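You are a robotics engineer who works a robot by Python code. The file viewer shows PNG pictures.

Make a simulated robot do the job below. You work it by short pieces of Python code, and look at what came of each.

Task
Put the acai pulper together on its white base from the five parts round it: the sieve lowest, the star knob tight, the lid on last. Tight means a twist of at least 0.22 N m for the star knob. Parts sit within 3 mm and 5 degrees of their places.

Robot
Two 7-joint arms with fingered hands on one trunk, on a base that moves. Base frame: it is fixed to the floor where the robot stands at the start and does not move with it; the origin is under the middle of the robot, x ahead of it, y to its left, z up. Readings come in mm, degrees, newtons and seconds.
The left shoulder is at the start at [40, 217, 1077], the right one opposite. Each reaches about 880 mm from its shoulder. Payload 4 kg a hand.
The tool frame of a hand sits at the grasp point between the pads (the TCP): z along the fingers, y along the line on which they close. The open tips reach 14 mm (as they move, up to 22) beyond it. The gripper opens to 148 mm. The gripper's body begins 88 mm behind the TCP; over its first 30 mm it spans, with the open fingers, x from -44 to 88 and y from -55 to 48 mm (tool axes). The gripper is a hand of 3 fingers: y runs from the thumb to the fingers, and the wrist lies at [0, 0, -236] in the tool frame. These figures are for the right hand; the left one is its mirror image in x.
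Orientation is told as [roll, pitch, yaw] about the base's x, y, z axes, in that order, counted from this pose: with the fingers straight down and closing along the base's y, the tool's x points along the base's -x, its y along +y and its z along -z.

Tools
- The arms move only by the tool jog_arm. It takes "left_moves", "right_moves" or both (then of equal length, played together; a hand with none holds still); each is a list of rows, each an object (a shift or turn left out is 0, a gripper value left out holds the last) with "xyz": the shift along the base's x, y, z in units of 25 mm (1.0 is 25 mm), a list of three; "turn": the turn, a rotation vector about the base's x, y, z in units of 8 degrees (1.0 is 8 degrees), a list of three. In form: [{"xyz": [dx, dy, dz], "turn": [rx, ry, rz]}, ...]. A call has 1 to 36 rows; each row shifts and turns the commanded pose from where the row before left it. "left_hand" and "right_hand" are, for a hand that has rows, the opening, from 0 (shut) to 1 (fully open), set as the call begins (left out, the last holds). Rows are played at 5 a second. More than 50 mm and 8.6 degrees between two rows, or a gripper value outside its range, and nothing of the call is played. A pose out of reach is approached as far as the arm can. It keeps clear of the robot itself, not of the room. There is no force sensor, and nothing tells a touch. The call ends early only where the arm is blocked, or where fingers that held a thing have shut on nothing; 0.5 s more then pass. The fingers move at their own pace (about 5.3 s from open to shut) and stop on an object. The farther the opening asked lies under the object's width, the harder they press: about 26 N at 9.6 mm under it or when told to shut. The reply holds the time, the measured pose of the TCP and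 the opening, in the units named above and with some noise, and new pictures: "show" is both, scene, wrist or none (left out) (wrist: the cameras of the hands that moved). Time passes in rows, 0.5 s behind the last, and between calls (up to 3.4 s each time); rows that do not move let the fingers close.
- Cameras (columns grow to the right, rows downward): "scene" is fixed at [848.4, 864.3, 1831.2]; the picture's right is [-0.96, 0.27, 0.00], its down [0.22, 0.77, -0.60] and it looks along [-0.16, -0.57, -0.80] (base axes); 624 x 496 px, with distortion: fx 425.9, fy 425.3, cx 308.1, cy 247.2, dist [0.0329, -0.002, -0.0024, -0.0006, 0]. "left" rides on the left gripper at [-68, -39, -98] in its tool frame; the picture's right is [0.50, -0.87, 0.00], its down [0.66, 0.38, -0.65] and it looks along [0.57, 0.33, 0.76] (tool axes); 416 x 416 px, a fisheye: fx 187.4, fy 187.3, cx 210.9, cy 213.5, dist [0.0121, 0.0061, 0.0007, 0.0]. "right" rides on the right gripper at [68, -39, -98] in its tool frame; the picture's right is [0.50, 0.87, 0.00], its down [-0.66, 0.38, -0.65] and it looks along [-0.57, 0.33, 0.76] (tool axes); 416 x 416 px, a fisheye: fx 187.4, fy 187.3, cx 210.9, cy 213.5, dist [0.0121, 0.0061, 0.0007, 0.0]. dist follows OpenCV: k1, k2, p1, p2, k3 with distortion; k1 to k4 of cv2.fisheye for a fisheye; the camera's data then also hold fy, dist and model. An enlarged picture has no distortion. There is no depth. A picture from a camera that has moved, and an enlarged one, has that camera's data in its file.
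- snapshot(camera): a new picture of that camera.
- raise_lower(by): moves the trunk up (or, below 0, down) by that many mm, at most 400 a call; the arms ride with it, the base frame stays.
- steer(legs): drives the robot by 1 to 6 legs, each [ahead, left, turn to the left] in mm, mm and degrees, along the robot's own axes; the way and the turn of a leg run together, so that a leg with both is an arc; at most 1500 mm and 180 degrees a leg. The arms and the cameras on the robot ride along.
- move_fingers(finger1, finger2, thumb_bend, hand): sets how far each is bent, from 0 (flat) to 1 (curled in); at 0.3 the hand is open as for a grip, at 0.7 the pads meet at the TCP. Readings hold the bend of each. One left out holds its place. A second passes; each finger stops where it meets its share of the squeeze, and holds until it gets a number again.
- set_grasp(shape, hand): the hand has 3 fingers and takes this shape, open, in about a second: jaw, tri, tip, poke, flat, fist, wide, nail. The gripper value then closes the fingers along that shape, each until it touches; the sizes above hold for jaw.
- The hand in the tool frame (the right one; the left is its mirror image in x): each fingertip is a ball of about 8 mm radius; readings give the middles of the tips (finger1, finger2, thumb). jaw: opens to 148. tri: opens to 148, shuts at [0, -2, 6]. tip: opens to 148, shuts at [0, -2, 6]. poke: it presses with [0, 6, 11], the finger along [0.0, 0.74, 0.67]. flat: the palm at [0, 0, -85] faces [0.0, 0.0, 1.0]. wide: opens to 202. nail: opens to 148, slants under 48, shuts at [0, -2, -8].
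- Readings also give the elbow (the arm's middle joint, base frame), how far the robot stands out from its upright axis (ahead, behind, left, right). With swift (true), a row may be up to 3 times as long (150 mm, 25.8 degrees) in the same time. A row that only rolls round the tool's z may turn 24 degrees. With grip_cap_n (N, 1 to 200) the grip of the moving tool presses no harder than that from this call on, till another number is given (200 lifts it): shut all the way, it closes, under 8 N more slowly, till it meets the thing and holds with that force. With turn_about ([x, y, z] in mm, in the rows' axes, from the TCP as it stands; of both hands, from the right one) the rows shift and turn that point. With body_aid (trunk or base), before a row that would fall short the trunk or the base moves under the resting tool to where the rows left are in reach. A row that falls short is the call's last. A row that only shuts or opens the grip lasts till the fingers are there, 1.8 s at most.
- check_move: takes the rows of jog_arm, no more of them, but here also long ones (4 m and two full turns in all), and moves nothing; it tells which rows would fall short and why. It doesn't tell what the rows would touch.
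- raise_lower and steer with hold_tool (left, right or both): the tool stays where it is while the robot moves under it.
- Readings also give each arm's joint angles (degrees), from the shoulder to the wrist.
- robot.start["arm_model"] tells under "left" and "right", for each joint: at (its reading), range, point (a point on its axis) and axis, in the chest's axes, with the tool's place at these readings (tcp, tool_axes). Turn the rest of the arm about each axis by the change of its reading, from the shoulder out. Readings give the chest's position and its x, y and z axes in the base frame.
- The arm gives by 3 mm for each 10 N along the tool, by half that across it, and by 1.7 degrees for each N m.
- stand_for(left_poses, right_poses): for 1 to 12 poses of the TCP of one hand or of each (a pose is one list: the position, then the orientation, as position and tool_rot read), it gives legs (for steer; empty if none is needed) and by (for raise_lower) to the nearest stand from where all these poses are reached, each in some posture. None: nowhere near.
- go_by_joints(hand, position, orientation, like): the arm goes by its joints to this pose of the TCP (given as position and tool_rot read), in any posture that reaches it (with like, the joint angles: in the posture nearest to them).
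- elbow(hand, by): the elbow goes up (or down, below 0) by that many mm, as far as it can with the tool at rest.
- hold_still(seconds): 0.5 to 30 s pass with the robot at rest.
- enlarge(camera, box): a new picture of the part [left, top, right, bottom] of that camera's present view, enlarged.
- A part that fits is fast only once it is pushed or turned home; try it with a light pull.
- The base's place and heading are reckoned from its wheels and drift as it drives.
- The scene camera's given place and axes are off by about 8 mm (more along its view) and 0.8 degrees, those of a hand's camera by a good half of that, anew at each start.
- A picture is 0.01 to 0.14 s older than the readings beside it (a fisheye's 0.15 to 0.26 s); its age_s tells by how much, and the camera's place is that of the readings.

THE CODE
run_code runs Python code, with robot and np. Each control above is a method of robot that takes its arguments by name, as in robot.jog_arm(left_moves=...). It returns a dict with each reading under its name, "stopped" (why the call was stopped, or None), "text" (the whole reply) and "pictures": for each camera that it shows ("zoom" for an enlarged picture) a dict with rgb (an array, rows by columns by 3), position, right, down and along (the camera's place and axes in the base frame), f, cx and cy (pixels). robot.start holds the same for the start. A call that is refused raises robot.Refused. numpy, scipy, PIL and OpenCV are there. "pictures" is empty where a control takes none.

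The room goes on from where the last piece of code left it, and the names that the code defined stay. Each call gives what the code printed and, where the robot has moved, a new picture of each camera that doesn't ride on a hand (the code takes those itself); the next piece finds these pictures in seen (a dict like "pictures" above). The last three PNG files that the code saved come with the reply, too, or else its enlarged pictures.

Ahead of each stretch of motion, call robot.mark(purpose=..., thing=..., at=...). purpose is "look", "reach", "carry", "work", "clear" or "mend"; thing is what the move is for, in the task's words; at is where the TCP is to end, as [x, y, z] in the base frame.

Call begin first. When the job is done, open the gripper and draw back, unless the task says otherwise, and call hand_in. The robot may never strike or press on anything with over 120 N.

Request:
begin()

```text
The code runs in /workdir/runs/start0.
time: 0.0
left_position: [361.4, 275.1, 1229.0]
left_tool_rot: [-0.1, 0.1, 0.0]
left_opening: 148.0
left_shape: jaw
left_bend: [0.3, 0.3, 0.3]
left_fingertips: [[-70.9, 41.7, 6.1], [71.1, 40.5, 5.6], [-0.2, -82.4, 6.2]]
left_joint angles: [154.0, 42.3, -111.4, 89.0, -107.5, 152.2, -105.6]
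left_elbow: [175.3, 438.7, 1332.6]
right_position: [435.4, -120.5, 1229.8]
right_tool_rot: [0.0, 0.1, 0.0]
right_opening: 147.8
right_shape: jaw
right_bend: [0.3, 0.3, 0.3]
right_fingertips: [[70.8, 40.6, 5.4], [-71.1, 40.8, 5.8], [0.5, -82.2, 5.7]]
right_joint angles: [140.8, 19.9, -101.4, 70.8, -104.0, 145.0, 86.8]
right_elbow: [268.8, -315.3, 1342.6]
trunk travel left (down, up): [-247.0, 259.0]
robot x, y, heading: [3.0, 1.5, 0.2]
stands out: [518.0, 276.0, 520.0, 387.0]
chest position: [4.0, 0.6, 1077.0]
chest axes: [[1.0, 0.0, -0.0037], [0.0, 1.0, -0.0007], [0.0037, 0.0007, 1.0]]
at 0 s; pictures: scene
```

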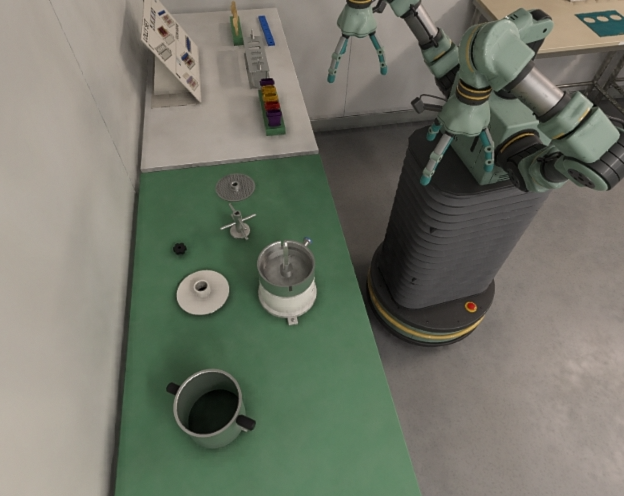

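```python
print(robot.start.keys())
for k,v in robot.start.items():
    if k not in('pictures',): print(k, v)
p=robot.start['pictures']['scene']
print({k:v for k,v in p.items() if k!='rgb'})
r=robot.enlarge(camera='scene', box=[240,225,335,330])
r=robot.enlarge(camera='scene', box=[160,165,270,265])
r=robot.enlarge(camera='scene', box=[155,355,265,460])
```

```text
dict_keys(['stopped', 'text', 'time', 'left_position', 'left_tool_rot', 'left_opening', 'left_shape', 'left_bend', 'left_fingertips', 'left_joint angles', 'left_elbow', 'right_position', 'right_tool_rot', 'right_opening', 'right_shape', 'right_bend', 'right_fingertips', 'right_joint angles', 'right_elbow', 'trunk travel left (down, up)', 'robot x, y, heading', 'stands out', 'chest position', 'chest axes', 'pictures', 'arm_model'])
stopped None
text time: 0.0
left_position: [361.4, 275.1, 1229.0]
left_tool_rot: [-0.1, 0.1, 0.0]
left_opening: 148.0
left_shape: jaw
left_bend: [0.3, 0.3, 0.3]
left_fingertips: [[-70.9, 41.7, 6.1], [71.1, 40.5, 5.6], [-0.2, -82.4, 6.2]]
left_joint angles: [154.0, 42.3, -111.4, 89.0, -107.5, 152.2, -105.6]
left_elbow: [175.3, 438.7, 1332.6]
right_position: [435.4, -120.5, 1229.8]
right_tool_rot: [0.0, 0.1, 0.0]
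right_opening: 147.8
right_shape: jaw
right_bend: [0.3, 0.3, 0.3]
right_fingertips: [[70.8, 40.6, 5.4], [-71.1, 40.8, 5.8], [0.5, -82.2, 5.7]]
right_joint angles: [140.8, 19.9, -101.4, 70.8, -104.0, 145.0, 86.8]
right_elbow: [268.8, -315.3, 1342.6]
trunk travel left (down, up): [-247.0, 259.0]
robot x, y, heading: [3.0, 1.5, 0.2]
stands out: [518.0, 276.0, 520.0, 387.0]
chest position: [4.0, 0.6, 1077.0]
chest axes: [[1.0, 0.0, -0.0037], [0.0, 1.0, -0.0007], [0.0037, 0.0007, 1.0]]
time 0.0
left_position [361.4, 275.1, 1229.0]
left_tool_rot [-0.1, 0.1, 0.0]
left_opening 148.0
left_shape jaw
left_bend [0.3, 0.3, 0.3]
left_fingertips [[-70.9, 41.7, 6.1], [71.1, 40.5, 5.6], [-0.2, -82.4, 6.2]]
left_joint angles [154.0, 42.3, -111.4, 89.0, -107.5, 152.2, -105.6]
left_elbow [175.3, 438.7, 1332.6]
right_position [435.4, -120.5, 1229.8]
right_tool_rot [0.0, 0.1, 0.0]
right_opening 147.8
right_shape jaw
right_bend [0.3, 0.3, 0.3]
right_fingertips [[70.8, 40.6, 5.4], [-71.1, 40.8, 5.8], [0.5, -82.2, 5.7]]
right_joint angles [140.8, 19.9, -101.4, 70.8, -104.0, 145.0, 86.8]
right_elbow [268.8, -315.3, 1342.6]
trunk travel left (down, up) [-247.0, 259.0]
robot x, y, heading [3.0, 1.5, 0.2]
stands out [518.0, 276.0, 520.0, 387.0]
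chest position [4.0, 0.6, 1077.0]
chest axes [[1.0, 0.0, -0.0037], [0.0, 1.0, -0.0007], [0.0037, 0.0007, 1.0]]
arm_model {'left': {'at': [153.99, 42.34, -111.35, 89.04, -107.49, 152.21, -105.58], 'range': [[-66.0, 170.0], [-23.0, 147.0], [-147.0, 147.0], [2.0, 144.0], [-164.0, 164.0], [-164.0, 164.0], [-172.0, 172.0]], 'point': [[36.1, 145.6, 1.1], [36.1, 215.8, 1.1], [71.3, 289.5, 74.1], [171.6, 440.9, 256.5], [234.9, 401.3, 313.4], [349.3, 273.3, 392.2], [349.7, 273.3, 337.2]], 'axis': [[0.0, -1.0, -0.0007], [-0.9003, -0.0003, 0.4352], [-0.3217, -0.6731, -0.666], [0.7318, 0.2696, -0.6259], [-0.6061, 0.6774, -0.4169], [-0.2363, 0.834, 0.4987], [-0.0061, 0.0, 1.0]], 'slides': [False, False, False, False, False, False, False], 'tcp': [350.8, 273.3, 156.5], 'tool_axes': [[-1.0, -0.0008, -0.0061], [-0.0008, 1.0, 0.0], [0.0061, 0.0, -1.0]]}, 'right': {'at': [140.83, 19.92, -101.42, 70.84, -103.98, 144.98, 86.83], 'range': [[-66.0, 170.0], [-23.0, 147.0], [-147.0, 147.0], [2.0, 144.0], [-164.0, 164.0], [-164.0, 164.0], [-172.0, 172.0]], 'point': [[36.1, -147.2, 0.8], [36.1, -217.3, 0.8], [100.8, -254.7, 80.9], [262.9, -314.3, 271.8], [323.9, -265.6, 323.9], [425.5, -122.4, 393.5], [425.8, -122.3, 338.5]], 'axis': [[0.0, -1.0, -0.0007], [0.7776, 0.0005, -0.6288], [0.5912, -0.3412, 0.7308], [-0.7197, 0.1857, 0.669], [0.5378, 0.7584, 0.3682], [0.0508, 0.8655, -0.4984], [0.0054, 0.0017, -1.0]], 'slides': [False, False, False, False, False, False, False], 'tcp': [426.8, -122.0, 157.8], 'tool_axes': [[-1.0, 0.0001, -0.0054], [0.0001, 1.0, 0.0017], [0.0054, 0.0017, -1.0]]}}
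{'position': array([ 848.4,  864.3, 1831.2]), 'right': array([-0.9635,  0.2678,  0.    ]), 'down': array([ 0.2152,  0.7743, -0.5951]), 'along': array([-0.1594, -0.5734, -0.8036]), 'f': 425.9, 'cx': 308.1, 'cy': 247.2, 'fy': 425.3, 'dist': array([ 0.0329, -0.002 , -0.0024, -0.0006,  0.    ]), 'model': 'radial', 'age_s': 0.045}
at 0 s; pictures: 002_zoom.png, 003_zoom.png, 004_zoom.png
```

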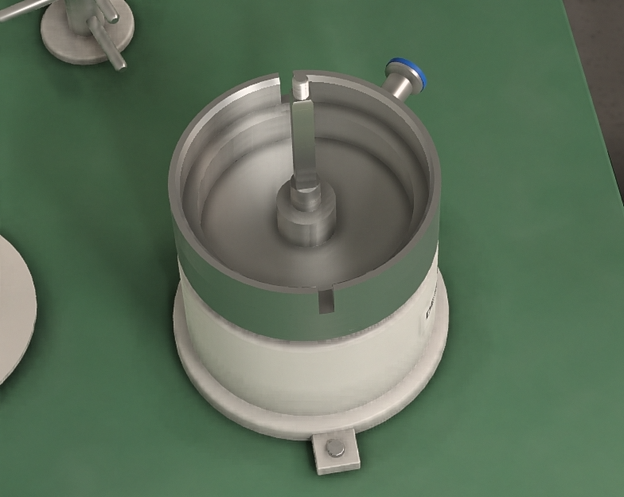

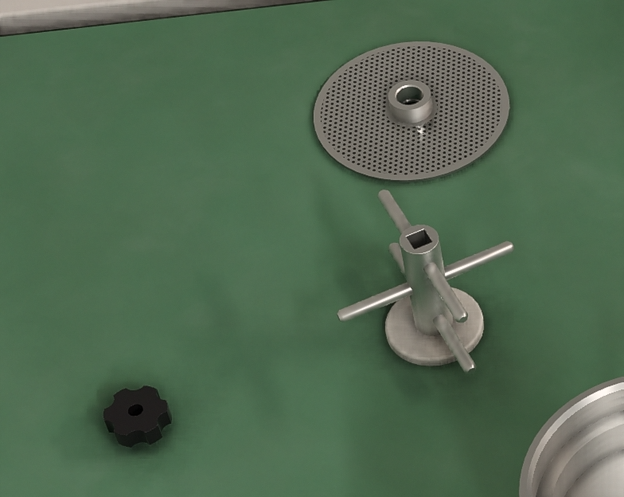

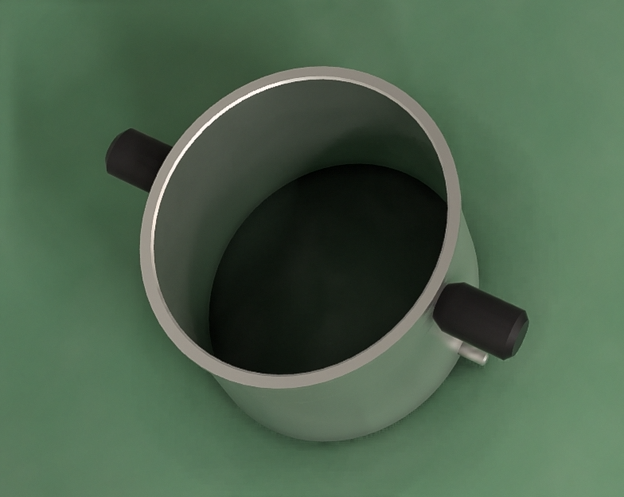

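```python
from PIL import Image
import cv2
r=robot.enlarge(camera='scene', box=[165,260,240,325]); Image.fromarray(r['pictures']['zoom']['rgb']).save('a.png')
r=robot.snapshot(camera='left'); L0=r['pictures']['left']; Image.fromarray(L0['rgb']).resize((832,832)).save('b.png')
r=robot.snapshot(camera='right'); R0=r['pictures']['right']; Image.fromarray(R0['rgb']).resize((832,832)).save('c.png')
print({k:v for k,v in L0.items() if k!='rgb'})
print({k:v for k,v in R0.items() if k!='rgb'})
```

```text
{'position': array([ 428.8,  235.4, 1325.1]), 'right': array([-0.4991, -0.8665,  0.0012]), 'down': array([-0.6553,  0.3783,  0.6538]), 'along': array([-0.5671,  0.3256, -0.7567]), 'f': 187.4, 'cx': 210.9, 'cy': 213.5, 'fy': 187.3, 'dist': array([0.0121, 0.0061, 0.0007, 0.    ]), 'model': 'fisheye', 'age_s': 0.209}
{'position': array([ 369.4, -157.9, 1328.1]), 'right': array([-0.4998,  0.8662,  0.002 ]), 'down': array([0.6562, 0.3772, 0.6536]), 'along': array([ 0.5654,  0.3279, -0.7568]), 'f': 187.4, 'cx': 210.9, 'cy': 213.5, 'fy': 187.3, 'dist': array([0.0121, 0.0061, 0.0007, 0.    ]), 'model': 'fisheye', 'age_s': 0.215}
at 0 s; pictures: a.png, b.png, c.png
```

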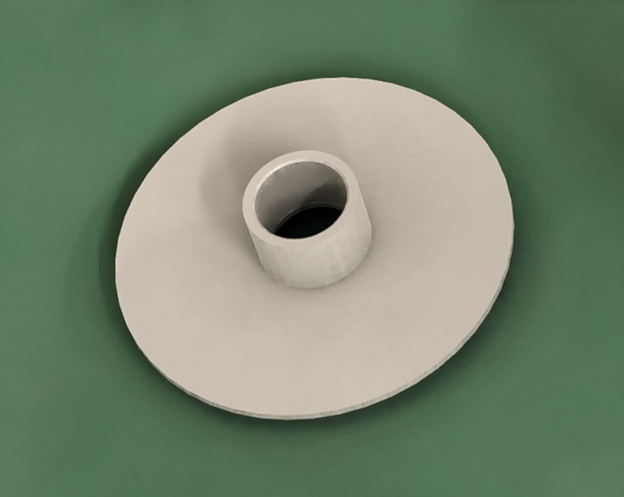

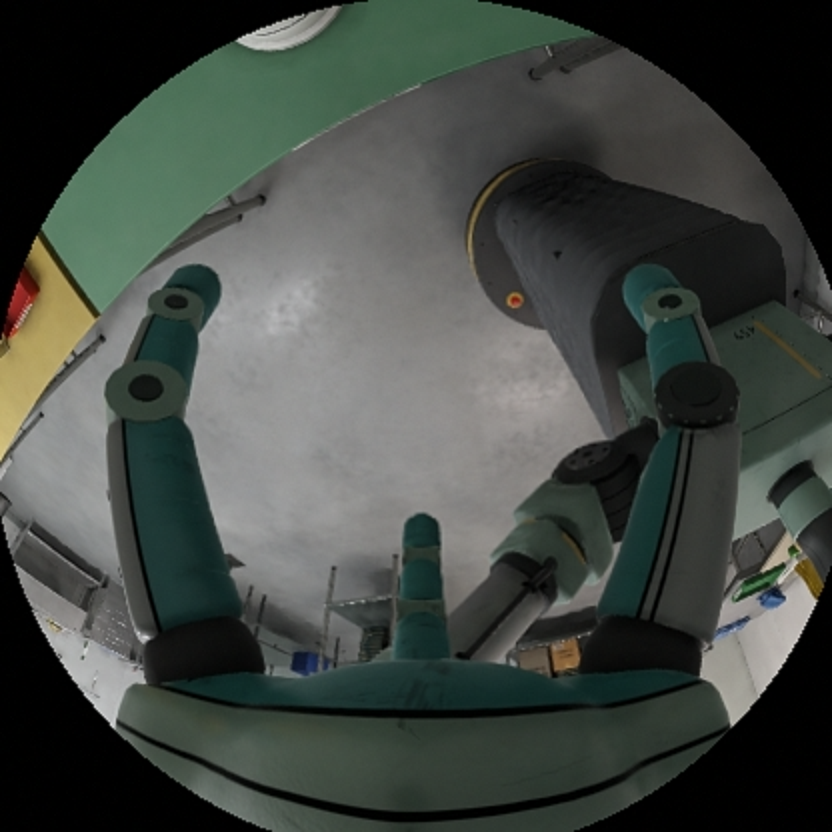

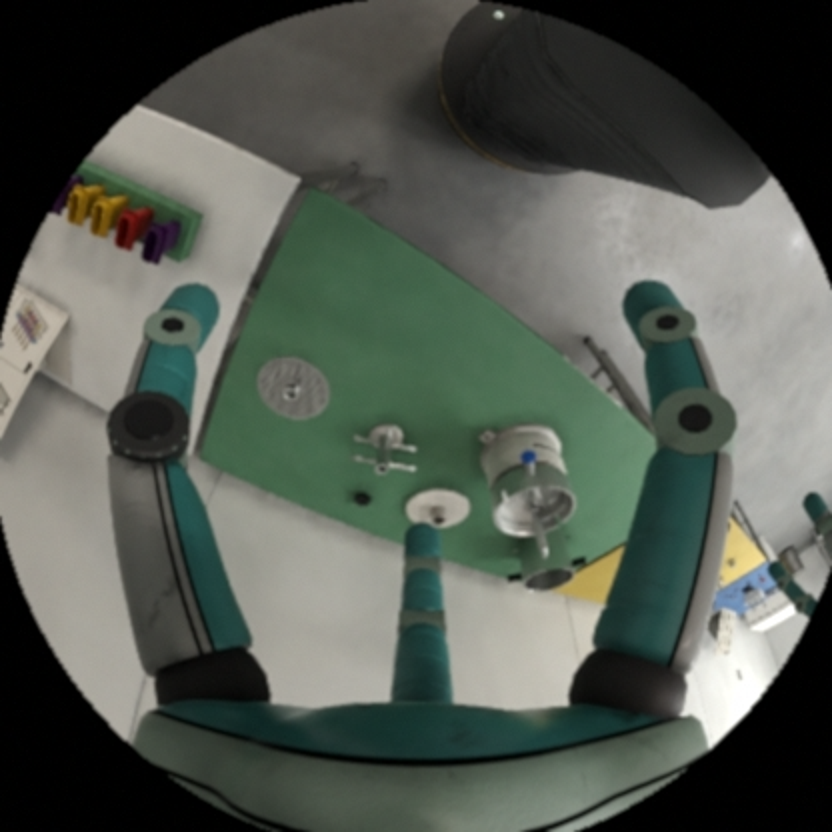

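```python
from scipy.spatial.transform import Rotation as Rot
from scipy.optimize import least_squares
from PIL import ImageDraw
Z={}
def zoom(cam,box,name,save=True):
    r=robot.enlarge(camera=cam,box=box); p=r['pictures']['zoom']; Z[name]=p
    if save: Image.fromarray(p['rgb']).save(name+'.png')
    return p
def axes(p):
    M=np.array([p['right'],p['down'],p['along']],float).T
    u,s,vt=np.linalg.svd(M); return u@vt
def Kmat(p): return np.array([[p['f'],0,p['cx']],[0,p.get('fy',p['f']),p['cy']],[0,0,1.]])
def ray(p,uv):
    uv=np.array(uv,float).reshape(-1,1,2); m=p.get('model')
    if m=='fisheye': n=cv2.fisheye.undistortPoints(uv,Kmat(p),np.array(p['dist'],float))
    elif m=='radial': n=cv2.undistortPoints(uv,Kmat(p),np.array(p['dist'],float))
    else: n=cv2.undistortPoints(uv,Kmat(p),None)
    n=n.reshape(-1,2); d=np.c_[n,np.ones(len(n))]@axes(p).T
    d/=np.linalg.norm(d,axis=1)[:,None]
    return d if len(d)>1 else d[0]
def proj(p,X):
    X=np.array(X,float).reshape(-1,3); c=(X-p['position'])@axes(p); m=p.get('model')
    if m=='fisheye':
        r=np.hypot(c[:,0],c[:,1]); th=np.arctan2(r,c[:,2]); k=p['dist']
        td=th*(1+k[0]*th**2+k[1]*th**4+k[2]*th**6+k[3]*th**8); s=td/np.maximum(r,1e-9)
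        uv=np.c_[p['f']*c[:,0]*s+p['cx'],p['fy']*c[:,1]*s+p['cy']]
    else:
        uv,_=cv2.projectPoints(c,np.zeros(3),np.zeros(3),Kmat(p),np.array(p['dist'],float) if m=='radial' else None); uv=uv.reshape(-1,2)
    return uv if len(uv)>1 else uv[0]
def atz(p,uv,z):
    d=np.atleast_2d(ray(p,uv)); o=np.array(p['position']); X=o+d*((z-o[2])/d[:,2])[:,None]
    return X if len(X)>1 else X[0]
def tri(*obs):
    A=np.zeros((3,3));b=np.zeros(3)
    for p,uv in obs:
        d=ray(p,uv);M=np.eye(3)-np.outer(d,d);A+=M;b+=M@p['position']
    X=np.linalg.solve(A,b)
    return X.round(1),[round(float(np.linalg.norm(np.cross(X-p['position'],ray(p,uv)))),1) for p,uv in obs]
p=zoom('right',[120,165,220,265],'r1')
print({k:v for k,v in p.items() if k!='rgb'},p['rgb'].shape)
zoom('right',[220,200,320,300],'r2');
zoom('scene',[240,225,335,330],'s_base',False);zoom('scene',[160,165,270,265],'s_parts',False);zoom('scene',[155,355,265,460],'s_drum',False);zoom('scene',[165,260,240,325],'s_lid',False);
```

```text
{'position': array([ 369.4, -157.9, 1328.1]), 'right': array([-0.4998,  0.8662,  0.002 ]), 'down': array([0.6562, 0.3772, 0.6536]), 'along': array([ 0.5654,  0.3279, -0.7568]), 'f': 702.2, 'cx': 379.8, 'cy': 201.3, 'age_s': 0.215} (416, 416, 3)
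at 0 s; pictures: r1.png, r2.png
```

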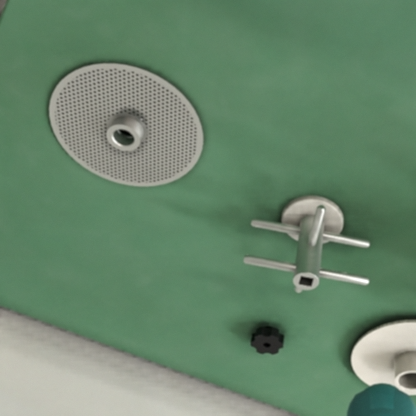

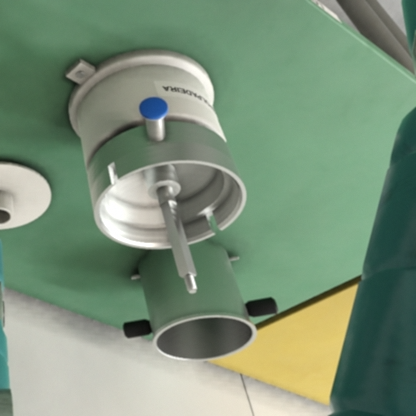

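```python
def show(name,s=2,out=None):
    im=Image.fromarray(Z[name]['rgb']); im.resize((im.width*s,im.height*s),Image.BICUBIC).save((out or name)+'.png')
zoom('scene',[213,198,263,246],'s_beat')
zoom('right',[170,202,215,247],'r_beat');show('r_beat')
zoom('right',[235,208,310,298],'r_base');show('r_base')
print('sieve hub top',tri((Z['s_parts'],[409,95]),(Z['r1'],[123,137])))
print('beater top',tri((Z['s_parts'],[419,238]),(Z['r1'],[306,281])))
print('knob top',tri((Z['s_parts'],[135,409]),(Z['r1'],[267,344])))
print('shaft top',tri((Z['s_base'],[300,77]),(Z['r2'],[192,290])))
print('blue',tri((Z['s_base'],[409,72]),(Z['r2'],[153,107])))
```

```text
sieve hub top (array([ 809. , -175.4,  812.1]), [4.8, 4.8])
beater top (array([824.5,  20.6, 886.8]), [6.5, 6.5])
knob top (array([1007.1,   53.7,  824.9]), [7.5, 7.5])
shaft top (array([ 732.6,  275.2, 1041.1]), [8.2, 8.2])
blue (array([653.5, 195.7, 918.2]), [9.2, 9.2])
at 0 s; pictures: s_beat.png, r_beat.png, r_base.png
```

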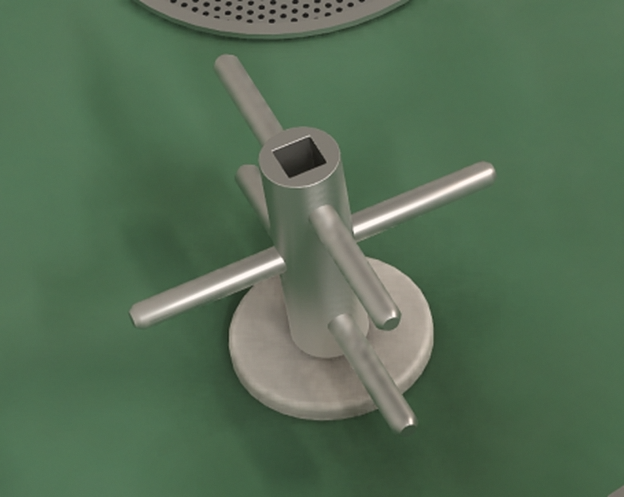

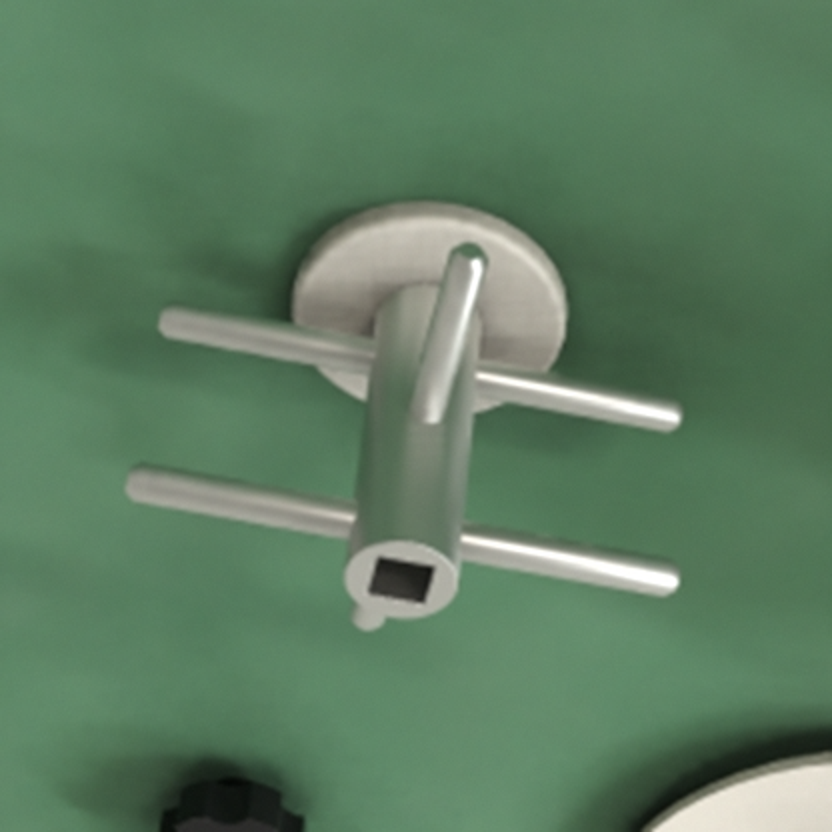

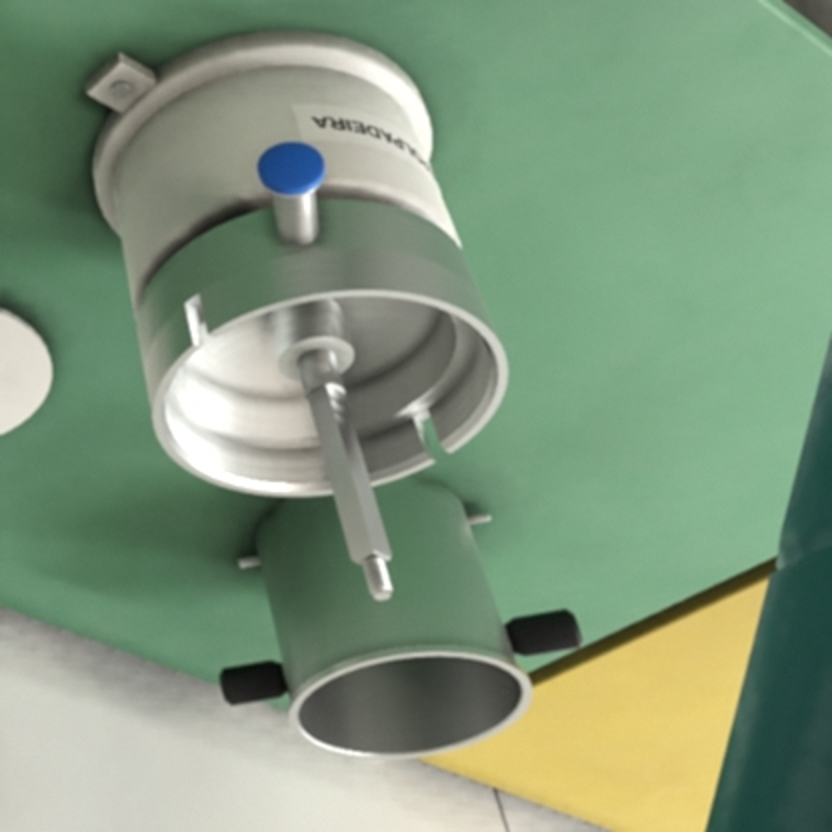

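```python
S0=robot.start['pictures']['scene']
R_DOWN=np.array([[-1,0,0],[0,1,0],[0,0,-1.]]).T
def toolR(rpy): return Rot.from_euler('xyz',rpy,degrees=True).as_matrix()@R_DOWN
def rpy_of(R): return Rot.from_matrix(R@R_DOWN.T).as_euler('xyz',degrees=True)
st=robot.start
for h in('left','right'):
    R=toolR(st[h+'_tool_rot']);P=np.array(st[h+'_position'])
    T=P+np.array(st[h+'_fingertips'])@R.T
    print(h,T.round(1),proj(S0,T).round(1))
for uv in [(320,155),(421,495),(140,173),(116,495)]: print(atz(S0,uv,795).round())
print('lid',atz(S0,(203,292),805),'drum top',atz(S0,(208,401),930))
zoom('scene',[315,20,400,90],'s_rh'); zoom('scene',[410,115,505,195],'s_lh'); zoom('scene',[350,100,600,360],'s_robot');
r=robot.snapshot(camera='right'); print(r['text']); print(r.keys())
```

```text
left [[ 432.3  316.8 1222.7]
 [ 290.3  315.6 1223.5]
 [ 361.6  192.7 1222.9]] [[433.2 172.7]
 [496.1 158.9]
 [438.3 128.8]]
right [[ 364.6  -79.9 1224.5]
 [ 506.5  -79.7 1223.9]
 [ 434.9 -202.7 1224.1]] [[390.9  63. ]
 [338.4  71.9]
 [349.6  42.9]]
[ 491. -261.  795.]
[588. 814. 795.]
[1116. -336.  795.]
[1203.  641.  795.]
lid [967.43165647 203.53707054 805.        ] drum top [975.41460315 548.35530878 930.        ]
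taken
dict_keys(['stopped', 'text', 'taken', 'pictures'])
at 0 s; pictures: s_rh.png, s_lh.png, s_robot.png
```

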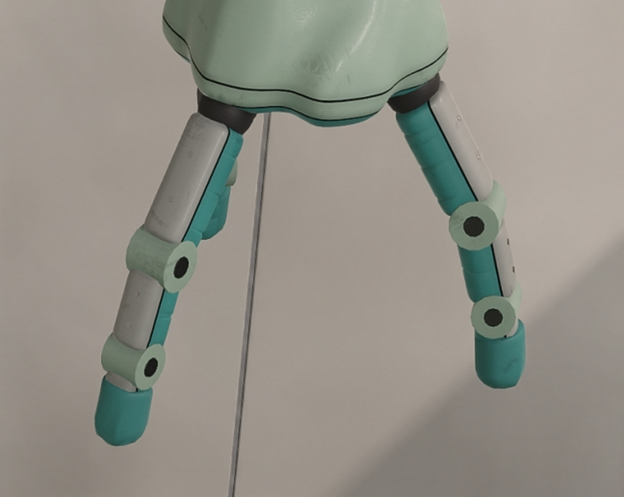

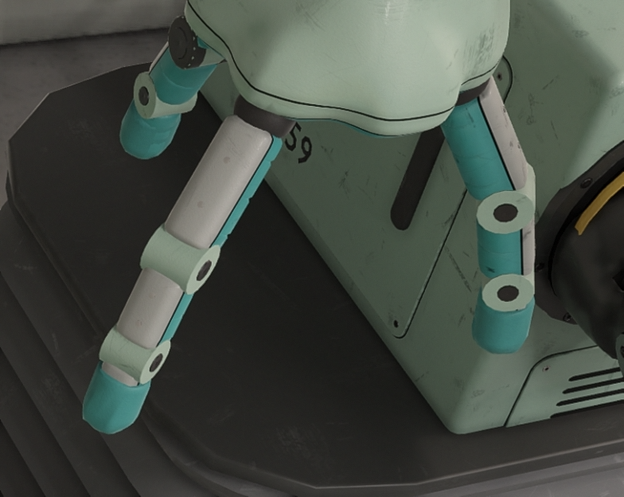

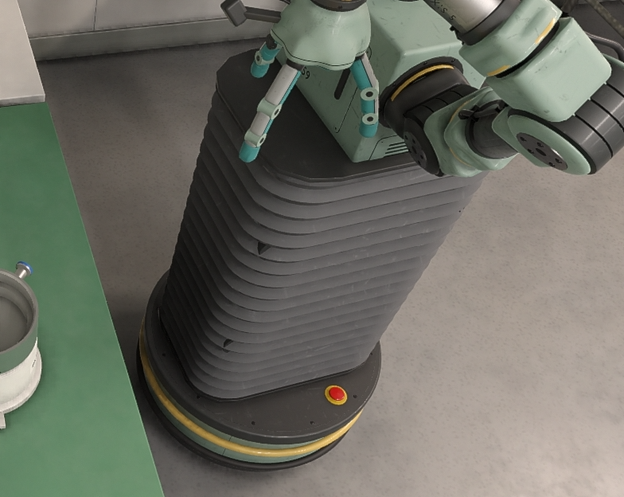

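```python
def overlay(p,pts=None,curves=None,s=2,box=None,name='ov',col=(255,0,0),ret=False):
    im=Image.fromarray(p['rgb'])
    if box is None: box=[0,0,im.width,im.height]
    im=im.crop(box).resize((int((box[2]-box[0])*s),int((box[3]-box[1])*s)),Image.BICUBIC); d=ImageDraw.Draw(im)
    f=lambda uv:((uv[0]+.5-box[0])*s,(uv[1]+.5-box[1])*s)
    if pts is not None:
        for uv in np.atleast_2d(proj(p,pts)):
            x,y=f(uv); d.line([x-6,y,x+6,y],fill=col); d.line([x,y-6,x,y+6],fill=col)
    for c in curves or []:
        d.line([f(u) for u in proj(p,c)],fill=col)
    if ret: return im
    im.save(name+'.png')
def circ(c,r,n=(0,0,1),N=72):
    n=np.array(n,float);n/=np.linalg.norm(n); a=np.cross([0,1,0] if abs(n[1])<.9 else [0,0,1],n);a/=np.linalg.norm(a);b=np.cross(n,a)
    t=np.linspace(0,2*np.pi,N+1); return np.array(c)+r*(np.outer(np.cos(t),a)+np.outer(np.sin(t),b))
def tips(s,h):
    return np.array(s[h+'_position'])+np.array(s[h+'_fingertips'])@toolR(s[h+'_tool_rot']).T
def montage(ims,name,cols=None):
    cols=cols or len(ims); w=max(i.width for i in ims);h=max(i.height for i in ims); rows=-(-len(ims)//cols)
    M=Image.new('RGB',(w*cols,h*rows))
    for k,i in enumerate(ims): M.paste(i,((k%cols)*w,(k//cols)*h))
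    M.save(name+'.png')
ims=[]
for h,P0 in(('right',R0),('left',L0)):
    T=tips(st,h)
    for i,t in enumerate(T):
        u,v=proj(P0,t); p=zoom(h,[int(u-30),int(v-30),int(u-30)+60,int(v-30)+60],f'{h}_tip{i}',False)
        ims.append(overlay(p,[t],[circ(t,8,t-p['position'])],s=1,ret=True)); print(h,i,proj(p,t).round(1),p['f'])
montage(ims,'m',3)
```

```text
right 0 [174.5 238.1] 742.5
right 1 [214.4 196.1] 1177.9
right 2 [249.3 237.4] 719.3
left 0 [244.8 238.3] 733.7
left 1 [211.  197.8] 1166.8
left 2 [175.8 236.5] 747.0
at 0 s; pictures: m.png
```

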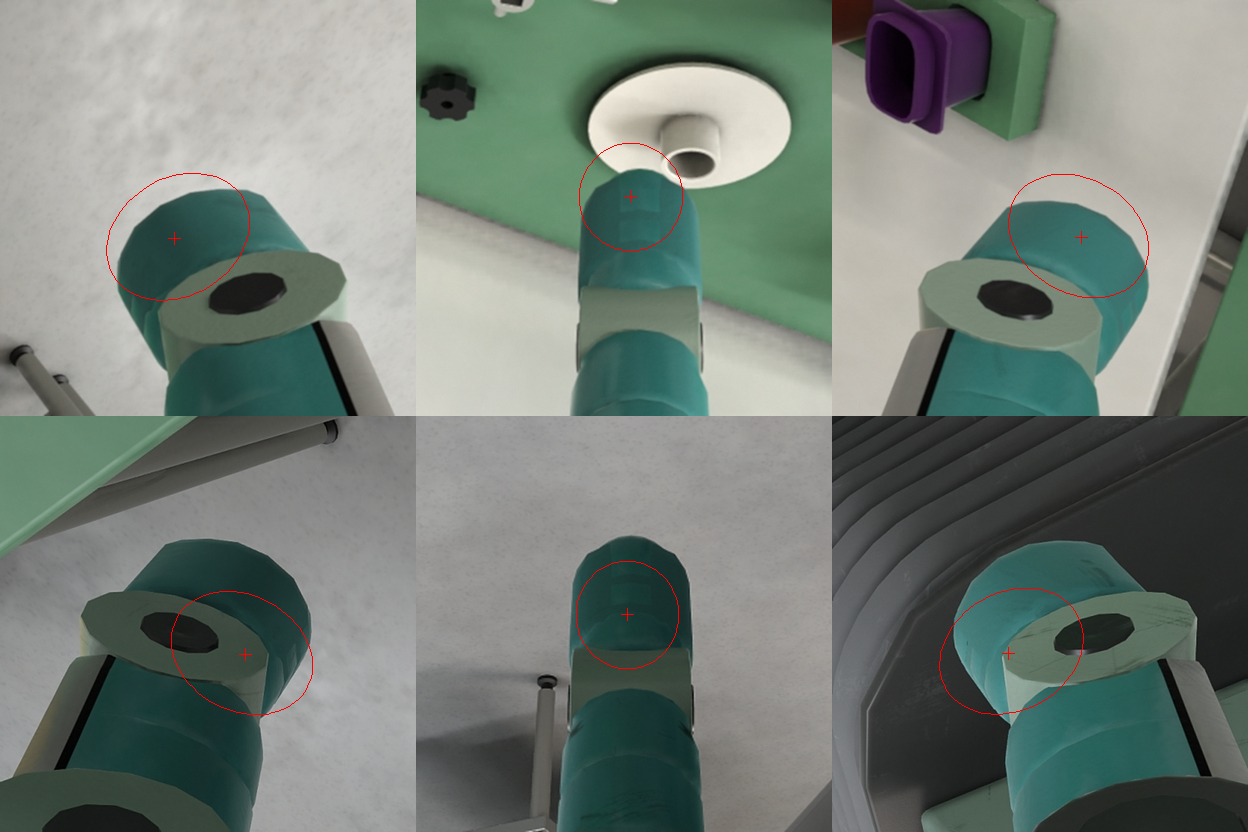

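```python
def corr(p,d):
    # d: shift (camera axes) and rotvec deg (camera axes)
    A=axes(p); q=dict(p); q['position']=np.array(p['position'])+A@d[:3]
    A2=A@Rot.from_rotvec(np.radians(d[3:6])).as_matrix(); q['right'],q['down'],q['along']=A2.T
    return q
h2=lambda u,v:((u+.5)/2-.5,(v+.5)/2-.5)
OBS={
'sieve_top':[('s_parts',(409,95.5)),('r1',(123,137))],
'beat_top':[('s_beat',(300,156.5)),('r_beat',h2(401,580))],
'rodT-':[('s_beat',(225,62)),('r_beat',h2(131,483))],
'rodT+':[('s_beat',(391,323)),('r_beat',h2(676,581))],
'rodB-':[('s_beat',(245,172)),('r_beat',h2(163,323))],
'rodB+':[('s_beat',(408,426)),('r_beat',h2(678,418))],
'rodM-':[('s_beat',(492,171)),('r_beat',h2(470,252))],
'knob':[('s_parts',(135,410)),('right_tip1',(447-416,104))],
'lid_top':[('s_lid',(301.5,199)),('right_tip1',(690-416,164))],
'shaft_top':[('s_base',(300,77)),('r_base',h2(382,594))],
'blue':[('s_base',(409,72)),('r_base',h2(291,167))],
'rim':[('s_base',(304,181)),('r_base',h2(330,390))],
'slotA':[('s_base',(286,76)),('r_base',h2(200,341))],
'slotB':[('s_base',(325,289)),('r_base',h2(441,454))],
'drum_top':[('s_drum',(301,223)),('r_base',h2(411,704))],
}
known=[('s_rh',(499,366),tips(st,'right')[0]),('s_rh',(119,423),tips(st,'right')[1]),
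('s_lh',(106,410),tips(st,'left')[0]),('s_lh',(499,329),tips(st,'left')[1]),('s_lh',(144,136),tips(st,'left')[2]),
('right_tip0',(192,262),tips(st,'right')[0]),('right_tip1',(639-416,222),tips(st,'right')[1]),('right_tip2',(1072-832,270),tips(st,'right')[2])]
names=list(OBS)
def camof(n,x): return corr(Z[n],x[:6] if n.startswith('s_') else x[6:12])
def res(x):
    r=[x[:3]/6,x[3:6]/.6,x[6:9]/3,x[9:12]/.35]
    for i,n in enumerate(names):
        X=x[12+3*i:15+3*i]
        for c,uv in OBS[n]: r.append((proj(camof(c,x),X)-uv)/Z[c]['f']/(0.001 if c.startswith('s_') else 0.002))
    for c,uv,X in known: r.append((proj(camof(c,x),X)-uv)/Z[c]['f']/(0.0012 if c.startswith('s_') else 0.012))
    return np.concatenate(r)
x0=np.r_[np.zeros(12),np.concatenate([tri(*[(Z[c],uv) for c,uv in OBS[n]])[0] for n in names])]
sol=least_squares(res,x0); x=sol.x; sd=np.sqrt(np.diag(np.linalg.inv(sol.jac.T@sol.jac)))
print(sol.cost,x[:12].round(2),sd[:12].round(2))
PT={n:x[12+3*i:15+3*i] for i,n in enumerate(names)}
for i,n in enumerate(names): print(n,PT[n].round(1),sd[12+3*i:15+3*i].round(1))
dS=x[:6].copy();dR=x[6:12].copy()
```

```text
11.973396183104603 [ 7.67 -3.41  6.67  0.81  0.75 -0.43  0.41 -4.46  1.65 -0.22 -0.49  0.18] [3.81 3.53 3.61 0.2  0.21 0.18 1.05 1.   1.02 0.29 0.24 0.21]
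sieve_top [ 783.2 -177.1  835.6] [2.4 2.7 3.4]
beat_top [801.4  10.5 901.7] [2.1 2.3 3. ]
rodT- [815.6 -43.6 888.6] [2.2 2.4 3.1]
rodT+ [787.3  65.4 888.2] [2.2 2.4 3.1]
rodB- [816.  -43.6 841. ] [2.4 2.6 3.4]
rodB+ [786.9  64.7 841.2] [2.3 2.5 3.3]
rodM- [746.8  -3.9 864.3] [2.1 2.3 3. ]
knob [981.8  42.9 838.8] [2.8 2.9 4. ]
lid_top [935.7 203.5 858. ] [2.7 2.7 4. ]
shaft_top [ 714.8  259.  1047.2] [1.7 2.2 2.6]
blue [636.1 181.8 931.1] [1.8 2.1 2.6]
rim [714.2 259.4 957.9] [1.9 2.3 2.9]
slotA [709.  189.5 961.2] [1.8 2.2 2.7]
slotB [721.2 328.6 961.1] [2.  2.3 3.2]
drum_top [949.6 538.1 930. ] [3.  2.5 5.1]
at 0 s; pictures: none, as the robot has not moved
```

```python
def C(n): return corr(Z[n],dS if n.startswith('s_') else dR)
def fitcirc(P):
    P=np.array(P);A=np.c_[2*P[:,:2],np.ones(len(P))];b=(P[:,:2]**2).sum(1);s=np.linalg.lstsq(A,b,rcond=None)[0]
    return s[:2].round(1),round(float(np.sqrt(s[2]+s[0]**2+s[1]**2)),2)
def circ_on_axis(p,uvs,xy,z0):
    def f(v):
        P=atz(p,uvs,v[0]); return np.hypot(*(P[:,:2]-xy).T)-v[1]
    s=least_squares(f,[z0,20]); return s.x.round(1),np.abs(s.fun).max().round(1)
def z_on_cyl(p,uv,xy,r,far=False):
    d=ray(p,uv);o=p['position'];e=o[:2]-xy;a=d[:2]@d[:2];b=2*e@d[:2];c=e@e-r*r;D=max(b*b-4*a*c,0)
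    t=(-b+(1 if far else -1)*np.sqrt(D))/(2*a); return (o+t*d).round(1)
print('sieve disc',circ_on_axis(C('s_parts'),[(314,112),(420,41),(509,103),(405,179)],PT['sieve_top'][:2],820))
print('sieve disc',circ_on_axis(C('r1'),[(49,108),(106,63),(203,140),(145,185)],PT['sieve_top'][:2],820))
print('lid disc',circ_on_axis(C('s_lid'),[(115,270),(340,77),(513,222),(285,415)],PT['lid_top'][:2],830))
print('lid tube',circ_on_axis(C('s_lid'),[(242,203),(308,150),(361,195),(297,247)],PT['lid_top'][:2],850))
print('lid tube in',circ_on_axis(C('s_lid'),[(254,203),(306,160),(349,195),(297,238)],PT['lid_top'][:2],850))
print('lid tube foot',z_on_cyl(C('s_lid'),(318,287),PT['lid_top'][:2],21))
print('drum rim',circ_on_axis(C('s_drum'),[(140,250),(325,66),(462,200),(280,388)],PT['drum_top'][:2],930))
print('drum rim in',circ_on_axis(C('s_drum'),[(151,250),(323,77),(449,200),(282,375)],PT['drum_top'][:2],930))
print('drum foot',z_on_cyl(C('s_drum'),(330,441),PT['drum_top'][:2],68))
print('base rim',circ_on_axis(C('s_base'),[(168,185),(315,70),(441,175),(300,293)],PT['rim'][:2],960))
print('base rim in',circ_on_axis(C('s_base'),[(175,185),(315,76),(434,175),(300,287)],PT['rim'][:2],960))
print('beat tube',circ_on_axis(C('s_beat'),[(259,158),(301,127),(341,156),(299,187)],PT['beat_top'][:2],900))
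print('beat stand',circ_on_axis(C('s_beat'),[(229,335),(433,328),(330,408)],PT['beat_top'][:2],825))
print('beat foot',z_on_cyl(C('s_beat'),(333,358),PT['beat_top'][:2],12))
print('sq',atz(C('s_beat'),[(272,148),(311,136),(327,164),(288,177)],PT['beat_top'][2]).round(1))
zoom('scene',[165,236,195,262],'s_knob');zoom('scene',[212,168,260,206],'s_sieve');zoom('scene',[254,236,320,298],'s_bowl');
```

```text
sieve disc (array([824.4,  64.7]), np.float64(0.2))
sieve disc (array([822.1,  64.6]), np.float64(0.6))
lid disc (array([830.7,  69.9]), np.float64(0.1))
lid tube (array([858.4,  20.2]), np.float64(0.5))
lid tube in (array([858. ,  16.2]), np.float64(0.3))
lid tube foot [937.1 224.4 832.7]
drum rim (array([933.6,  68.9]), np.float64(1.1))
drum rim in (array([934.1,  63.8]), np.float64(0.7))
drum foot [961.6 605.  836.2]
base rim (array([962.4,  71.7]), np.float64(0.5))
base rim in (array([961.9,  68. ]), np.float64(0.6))
beat tube (array([901.7,  11.4]), np.float64(0.2))
beat stand (array([825.9,  29.9]), np.float64(0.2))
beat foot [802.7  22.4 827. ]
sq [[808.5   5.2 901.7]
 [797.1   3.5 901.7]
 [794.7  15.1 901.7]
 [806.   17.1 901.7]]
at 0 s; pictures: s_knob.png, s_sieve.png, s_bowl.png
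```

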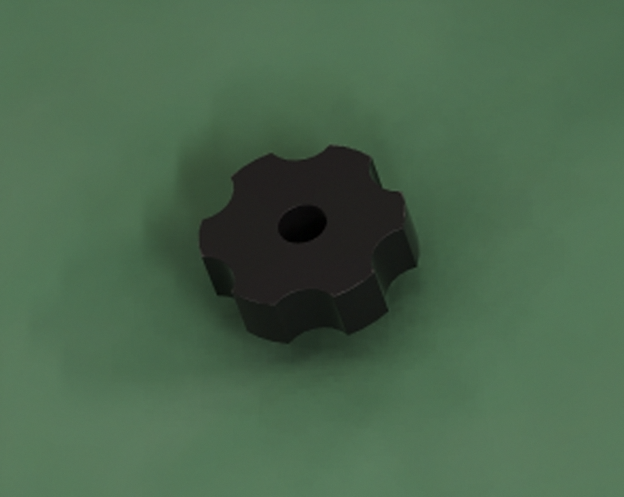

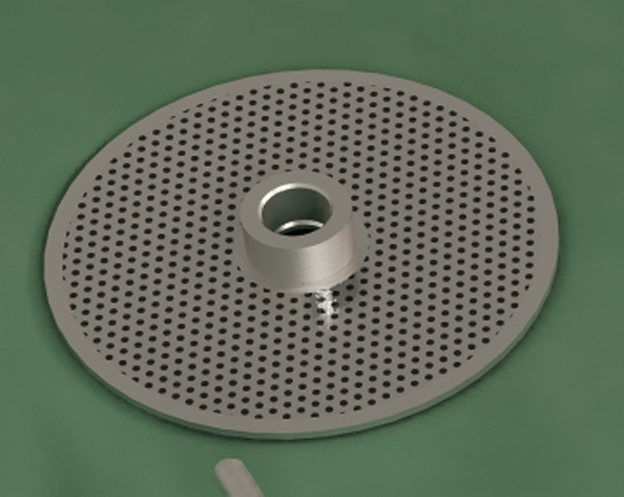

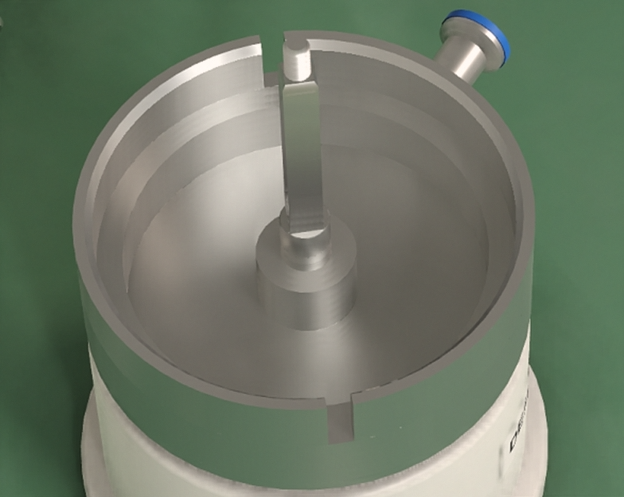

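```python
p=C('s_sieve');c=atz(p,(296,208),835.6);print(c)
print('hub',circ_on_axis(p,[(240,209),(297,169),(351,206),(296,248)],c[:2],835),circ_on_axis(p,[(262,210),(331,208),(296,236)],c[:2],835),z_on_cyl(p,(300,281),c[:2],14))
print('disc',circ_on_axis(p,[(44,270),(315,69),(558,226),(290,432)],c[:2],824),z_on_cyl(p,(290,439),c[:2],64.7))
p=C('s_knob');c=atz(p,(302,223.5),836);print(c)
K=atz(p,[(331,145),(371,156),(402,193),(405,229),(374,272),(335,294),(274,305),(235,294),(202,257),(202,221),(233,177),(271,153)],836)
d=K[:,:2]-c[:2];print(np.hypot(*d.T).round(1),np.degrees(np.arctan2(d[:,1],d[:,0])).round())
print('hole',np.linalg.norm(atz(p,(277,226),836)-atz(p,(327,221),836)),'knob bottom',z_on_cyl(p,(349,333),c[:2],17.5))
p=C('s_bowl');xy=PT['rim'][:2]
print('boss',circ_on_axis(p,[(256,255),(356,250),(306,292)],xy,935))
print('boss foot',z_on_cyl(p,(307,329),xy,16))
print('round top',z_on_cyl(p,(305,237),xy,7.5),'sq top',z_on_cyl(p,(301,84),xy,5),'stud foot',z_on_cyl(p,(298,82),xy,4),'stud top',z_on_cyl(p,(296,44),xy,0))
print('sq width',np.linalg.norm(atz(p,(286,97),1028)-atz(p,(320,95),1028)),'stud',np.linalg.norm(atz(p,(283,60),1040)-atz(p,(311,59),1040)),'round',np.linalg.norm(atz(p,(280,240),945)-atz(p,(330,238),945)))
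print('slot',z_on_cyl(p,(327,405),xy,71.7),z_on_cyl(p,(353,400),xy,71.7),z_on_cyl(p,(329,444),xy,71.7))
p=C('s_drum');xy=PT['drum_top'][:2]
for n,a,b in[('handle-',(518,333),h2(577,630)),('peg-',(486,361),h2(491,518)),('handle+',(117,148),h2(226,686))]: print(n,tri((p,a),(C('r_base'),b)))
Sc=corr(S0,dS)
for uv in [(320,155),(421,495),(140,173),(116,495)]: print(atz(Sc,uv,820).round())
p=C('s_lh')
for z in(900,950,1000):print(z,atz(p,[(50,95),(8,143),(6,190),(255,480),(318,490)],z).round()[:,:2].tolist())
print(robot.stand_for(right_poses=[[783,-177,838,0,0,0],[801,10,900,0,0,0],[982,43,836,0,0,0],[715,259,1150,0,0,0],[715,259,950,0,0,0]]))
print(robot.stand_for(right_poses=[[982,43,836,0,0,0]]))
print(robot.stand_for(left_poses=[[950,538,910,0,0,0],[715,259,1180,0,0,0]]))
```

```text
[ 782.95984442 -178.92902583  835.6       ]
hub (array([835.5,  14.1]), np.float64(0.3)) (array([834.4,   8.7]), np.float64(0.1)) [ 785.7 -165.2  823.8]
disc (array([822.5,  65. ]), np.float64(0.2)) [ 797.2 -115.8  819.6]
[982.10609644  40.08425329 836.        ]
[18.3 18.5 18.4 18.9 18.5 18.2 18.6 18.5 18.4 18.2 17.9 18.3] [-112. -138. -173.  161.  128.  103.   69.   45.   10.  -17.  -52.  -78.]
hole 8.939556184642031 knob bottom [978.1  57.1 823.3]
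boss (array([941.1,  15.8]), np.float64(0.4))
boss foot [718.6 274.8 920.3]
round top [716.2 266.6 959.2] sq top [ 714.8  264.4 1034. ] stud foot [ 715.5  263.2 1033.7] stud top [ 714.7  259.3 1046.7]
sq width 10.022678264741765 stud 8.186846610727683 round 15.749011379263674
slot [725.  330.3 963.3] [717.2 331.1 964. ] [724.9 330.3 941.1]
handle- (array([868.8, 600.7, 904.5]), [0.4, 0.4])
peg- (array([888.3, 587. , 826.3]), [0.6, 0.6])
handle+ (array([1029.3,  472.1,  902.1]), [0.6, 0.6])
[ 465. -263.  820.]
[566. 802. 820.]
[1081. -326.  820.]
[1164.  634.  820.]
900 [[140.0, -212.0], [180.0, -179.0], [198.0, -142.0], [168.0, 91.0], [141.0, 105.0]]
950 [[178.0, -154.0], [216.0, -123.0], [232.0, -88.0], [204.0, 133.0], [178.0, 146.0]]
1000 [[216.0, -96.0], [251.0, -67.0], [267.0, -34.0], [240.0, 174.0], [216.0, 187.0]]
{'stopped': None, 'text': 'legs: [[225.0, 75.0, 0.0], [0.0, 0.0, 60.0]]\nby: 0.0', 'legs': [[225.0, 75.0, 0.0], [0.0, 0.0, 60.0]], 'by': 0.0, 'pictures': {}}
{'stopped': None, 'text': 'legs: [[300.0, 0.0, 0.0], [0.0, 0.0, 60.0]]\nby: -100.0', 'legs': [[300.0, 0.0, 0.0], [0.0, 0.0, 60.0]], 'by': -100.0, 'pictures': {}}
{'stopped': None, 'text': 'legs: [[300.0, 300.0, 0.0], [0.0, 0.0, -60.0]]\nby: -100.0', 'legs': [[300.0, 300.0, 0.0], [0.0, 0.0, -60.0]], 'by': -100.0, 'pictures': {}}
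at 0 s; pictures: scene
```

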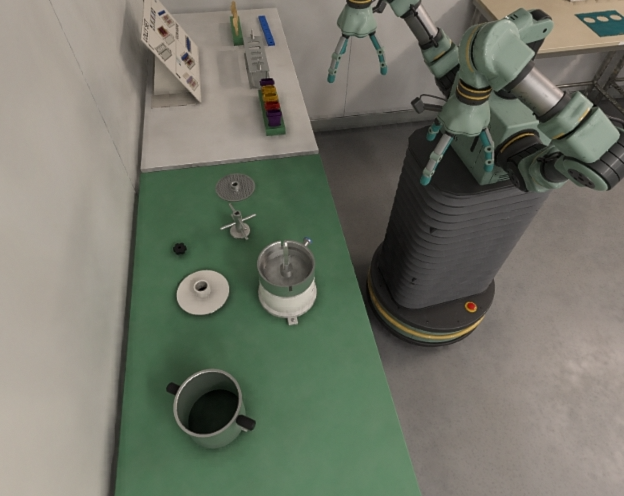

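```python
AM=st['arm_model']
def fk(q,h='right'):
    m=AM[h];R=np.eye(3);t=np.zeros(3);pts=[]
    for i in range(7):
        a=np.array(m['axis'][i]);a=a/np.linalg.norm(a);p=np.array(m['point'][i])
        pts.append(R@p+t)
        Ri=Rot.from_rotvec(a*np.radians(q[i]-m['at'][i])).as_matrix()
        t=R@(p-Ri@p)+t;R=R@Ri
    return R@np.array(m['tcp'])+t,R@np.array(m['tool_axes']).T,np.array(pts)
def Rz(a): return Rot.from_euler('z',a,degrees=True).as_matrix()
def swivel(pts):
    s,e,w=pts[1],pts[3],pts[5];u=(w-s)/np.linalg.norm(w-s);out=np.cross(u,[0,0,1]);out/=np.linalg.norm(out);up=np.cross(out,u)
    return np.degrees(np.arctan2((e-s)@up,(e-s)@out))
def ik(P,R,q0,chest,hd,h='right',sw=None):
    Rc=Rz(hd);Pc=Rc.T@(np.array(P)-chest);Rt=Rc.T@R;rg=np.array(AM[h]['range'])
    def f(q):
        p,r,pts=fk(q,h);e=[p-Pc,np.degrees(Rot.from_matrix(r@Rt.T).as_rotvec())*5,(q-q0)*.01]
        if sw is not None:e.append([(swivel(pts)-sw)*.1])
        return np.concatenate(e)
    s=least_squares(f,np.clip(q0,rg[:,0]+.1,rg[:,1]-.1),bounds=(rg[:,0],rg[:,1]));pts=fk(s.x,h)[2]
    return s.x,np.linalg.norm(s.fun[:6]),pts@Rc.T+chest,swivel(pts)
q0=np.array(st['right_joint angles']);print(swivel(fk(q0)[2]))
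n=np.array([.9956,-.094]);tt=np.array([.094,.9956])
col=np.array([[178,-154],[216,-123],[232,-88],[232,88],[-100,-160]])
seq=[('sieve',[783,-178,843],0),('up',[715,259,1090],-20),('down',[715,259,965],-20),('beat',[801,10,907],-15),('up',[715,259,1140],-35),('down',[715,259,1040],-35),('knob',[982,41,842],115),('on',[715,259,1055],200),('drum',[950,538,920],50),('up',[715,259,1170],0),('down',[715,259,1045],0),('lid',[936,203,858],0)]
for th,ts,dz in[(45,250,120),(45,140,100),(55,250,150)]:
    hd=th-5.4;ext=(col@Rz(hd)[:2,:2].T@n).max();sh=Rz(hd)[:2,:2]@[37,-217]
    b=n*(487.7-ext-28)+tt*(ts-sh@tt);print('heading',hd,'base',b.round(),'shoulder',(b+sh).round())
    q=q0
    for nm,P,y in seq:
        q,e,pts,sw=ik(P,toolR([0,0,y]),q,np.r_[b,1077+dz],hd,sw=15);print('  ',nm,q.round(),round(e,1),pts[3].round(),round(sw))
print(robot.check_move(right_moves=[{'xyz':[4,0,-10]}]))
```

```text
20.52243945922568
heading 39.6 base [254. 355.] shoulder [421. 211.]
   sieve [  96.  118. -114.   77. -113.   84.   64.] 0.0 [ 521. -141. 1169.] 14
   up [ 164.   73. -147.  132. -102.  111.  163.] 0.0 [ 684.  -18. 1310.] 3
   down [ 122.   82. -124.  138. -121.  103.  172.] 0.1 [ 705.  -19. 1223.] 5
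   beat [  77.  111.  -93.  108. -116.   89.  115.] 0.0 [ 568. -125. 1218.] 14
   up [ 163.   71. -137.  127. -102.  121.  172.] 0.2 [ 683.  -13. 1322.] -2
   down [  78.   81.  -59.  136. -126.  133.  172.] 0.2 [ 714.   -9. 1196.] -14
   knob [  65.   79.  -83.   56. -109.   86.  -35.] 0.0 [ 7.180e+02 -1.000e+00  1.158e+03] 14
   on [ 159.   75. -147.  135. -106.  107.  -53.] 0.0 [ 691.  -19. 1289.] 4
   drum [  91.   25. -106.   41. -107.   96.   65.] 0.0 [ 767.  331. 1196.] 15
   up [ 170.   67. -142.  124.  -97.  121.  134.] 0.1 [ 669.  -11. 1351.] 1
   down [ 157.   76. -147.  136. -108.  106.  148.] 0.0 [ 693.  -19. 1284.] 4
   lid [  91.   74. -111.   83. -111.   83.  114.] 0.0 [ 739.   29. 1189.] 17
heading 39.6 base [244. 245.] shoulder [411. 102.]
   sieve [  90.  116. -109.   97. -117.   85.   87.] 0.0 [ 527. -246. 1167.] 14
   up [ 126.   59. -106.  122. -105.  115.  172.] 0.1 [ 736.  -18. 1296.] 3
   down [  80.   62.  -73.  128. -131.  124.  172.] 0.1 [ 758.  -13. 1153.] -9
   beat [  53.  101.  -66.  115. -116.   90.  134.] 0.0 [ 624. -195. 1211.] 13
   up [ 110.   57.  -77.  117. -123.  145.  172.] 0.1 [ 754.    7. 1262.] -13
   down [  81.   58.  -58.  125. -140.  149.  172.] 0.1 [ 765.    9. 1161.] -20
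   knob [  81.   71.  -99.   62. -110.   88.  -21.] 0.0 [ 735.  -67. 1152.] 14
   on [ 134.   57. -124.  124.  -99.   99.  -42.] 0.0 [ 727.  -19. 1318.] 14
   drum [  89.    5. -101.   11. -110.   99.   55.] 37.7 [ 695.  332. 1165.] 15
   up [ 149.   52. -125.  113.  -90.  112.  144.] 0.0 [ 692.  -18. 1379.] 14
   down [ 134.   57. -125.  125.  -99.   96.  159.] 0.0 [ 728.  -18. 1317.] 15
   lid [  92.   60. -110.   77. -110.   86.  121.] 0.0 [ 7.630e+02 -1.000e+00  1.174e+03] 16
heading 49.6 base [263. 321.] shoulder [452. 208.]
   sieve [  98.  133. -117.   81. -116.   81.   67.] 0.0 [ 525. -149. 1182.] 15
   up [ 170.   89. -146.  141. -118.  131.  165.] 0.2 [ 748.   -7. 1248.] -14
   down [ 144.   97. -147.  144. -132.  113.  172.] 4.8 [ 732.  -25. 1191.] -3
   beat [  87.  124. -106.  113. -121.   86.  120.] 0.0 [ 579. -136. 1229.] 14
   up [ 122.   86.  -86.  136. -120.  146.  172.] 0.2 [ 758.    9. 1259.] -21
   down [ 167.   99. -147.  143. -133.  139.  172.] 11.9 [ 737.  -16. 1179.] -20
   knob [ 114.   91. -147.   65.  -96.   71.  -25.] 0.1 [ 741.  -16. 1208.] 29
   on [ 105.   91.  -89.  143. -121.  125.  -52.] 0.0 [ 744.  -13. 1234.] -10
   drum [  89.   38. -105.   54. -108.   92.   77.] 0.0 [ 804.  307. 1214.] 14
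   up [ 170.   81. -134.  133. -111.  140.  139.] 0.2 [ 746.    2. 1301.] -16
   down [ 117.   92. -102.  143. -122.  123.  149.] 0.1 [ 743.  -14. 1230.] -9
   lid [  72.   85.  -97.   90. -113.   78.  122.] 0.0 [ 763.   15. 1207.] 18
{'stopped': None, 'text': 'every row is in reach\nright fingertips at the last pose, as now bent (base frame): [[463.0, -80.0, 975.0], [605.0, -80.0, 975.0], [534.0, -203.0, 975.0]]', 'every row is in reach': '', 'right fingertips at the last pose, as now bent (base frame)': [[463.0, -80.0, 975.0], [605.0, -80.0, 975.0], [534.0, -203.0, 975.0]], 'pictures': {}}
at 0 s; pictures: scene
```

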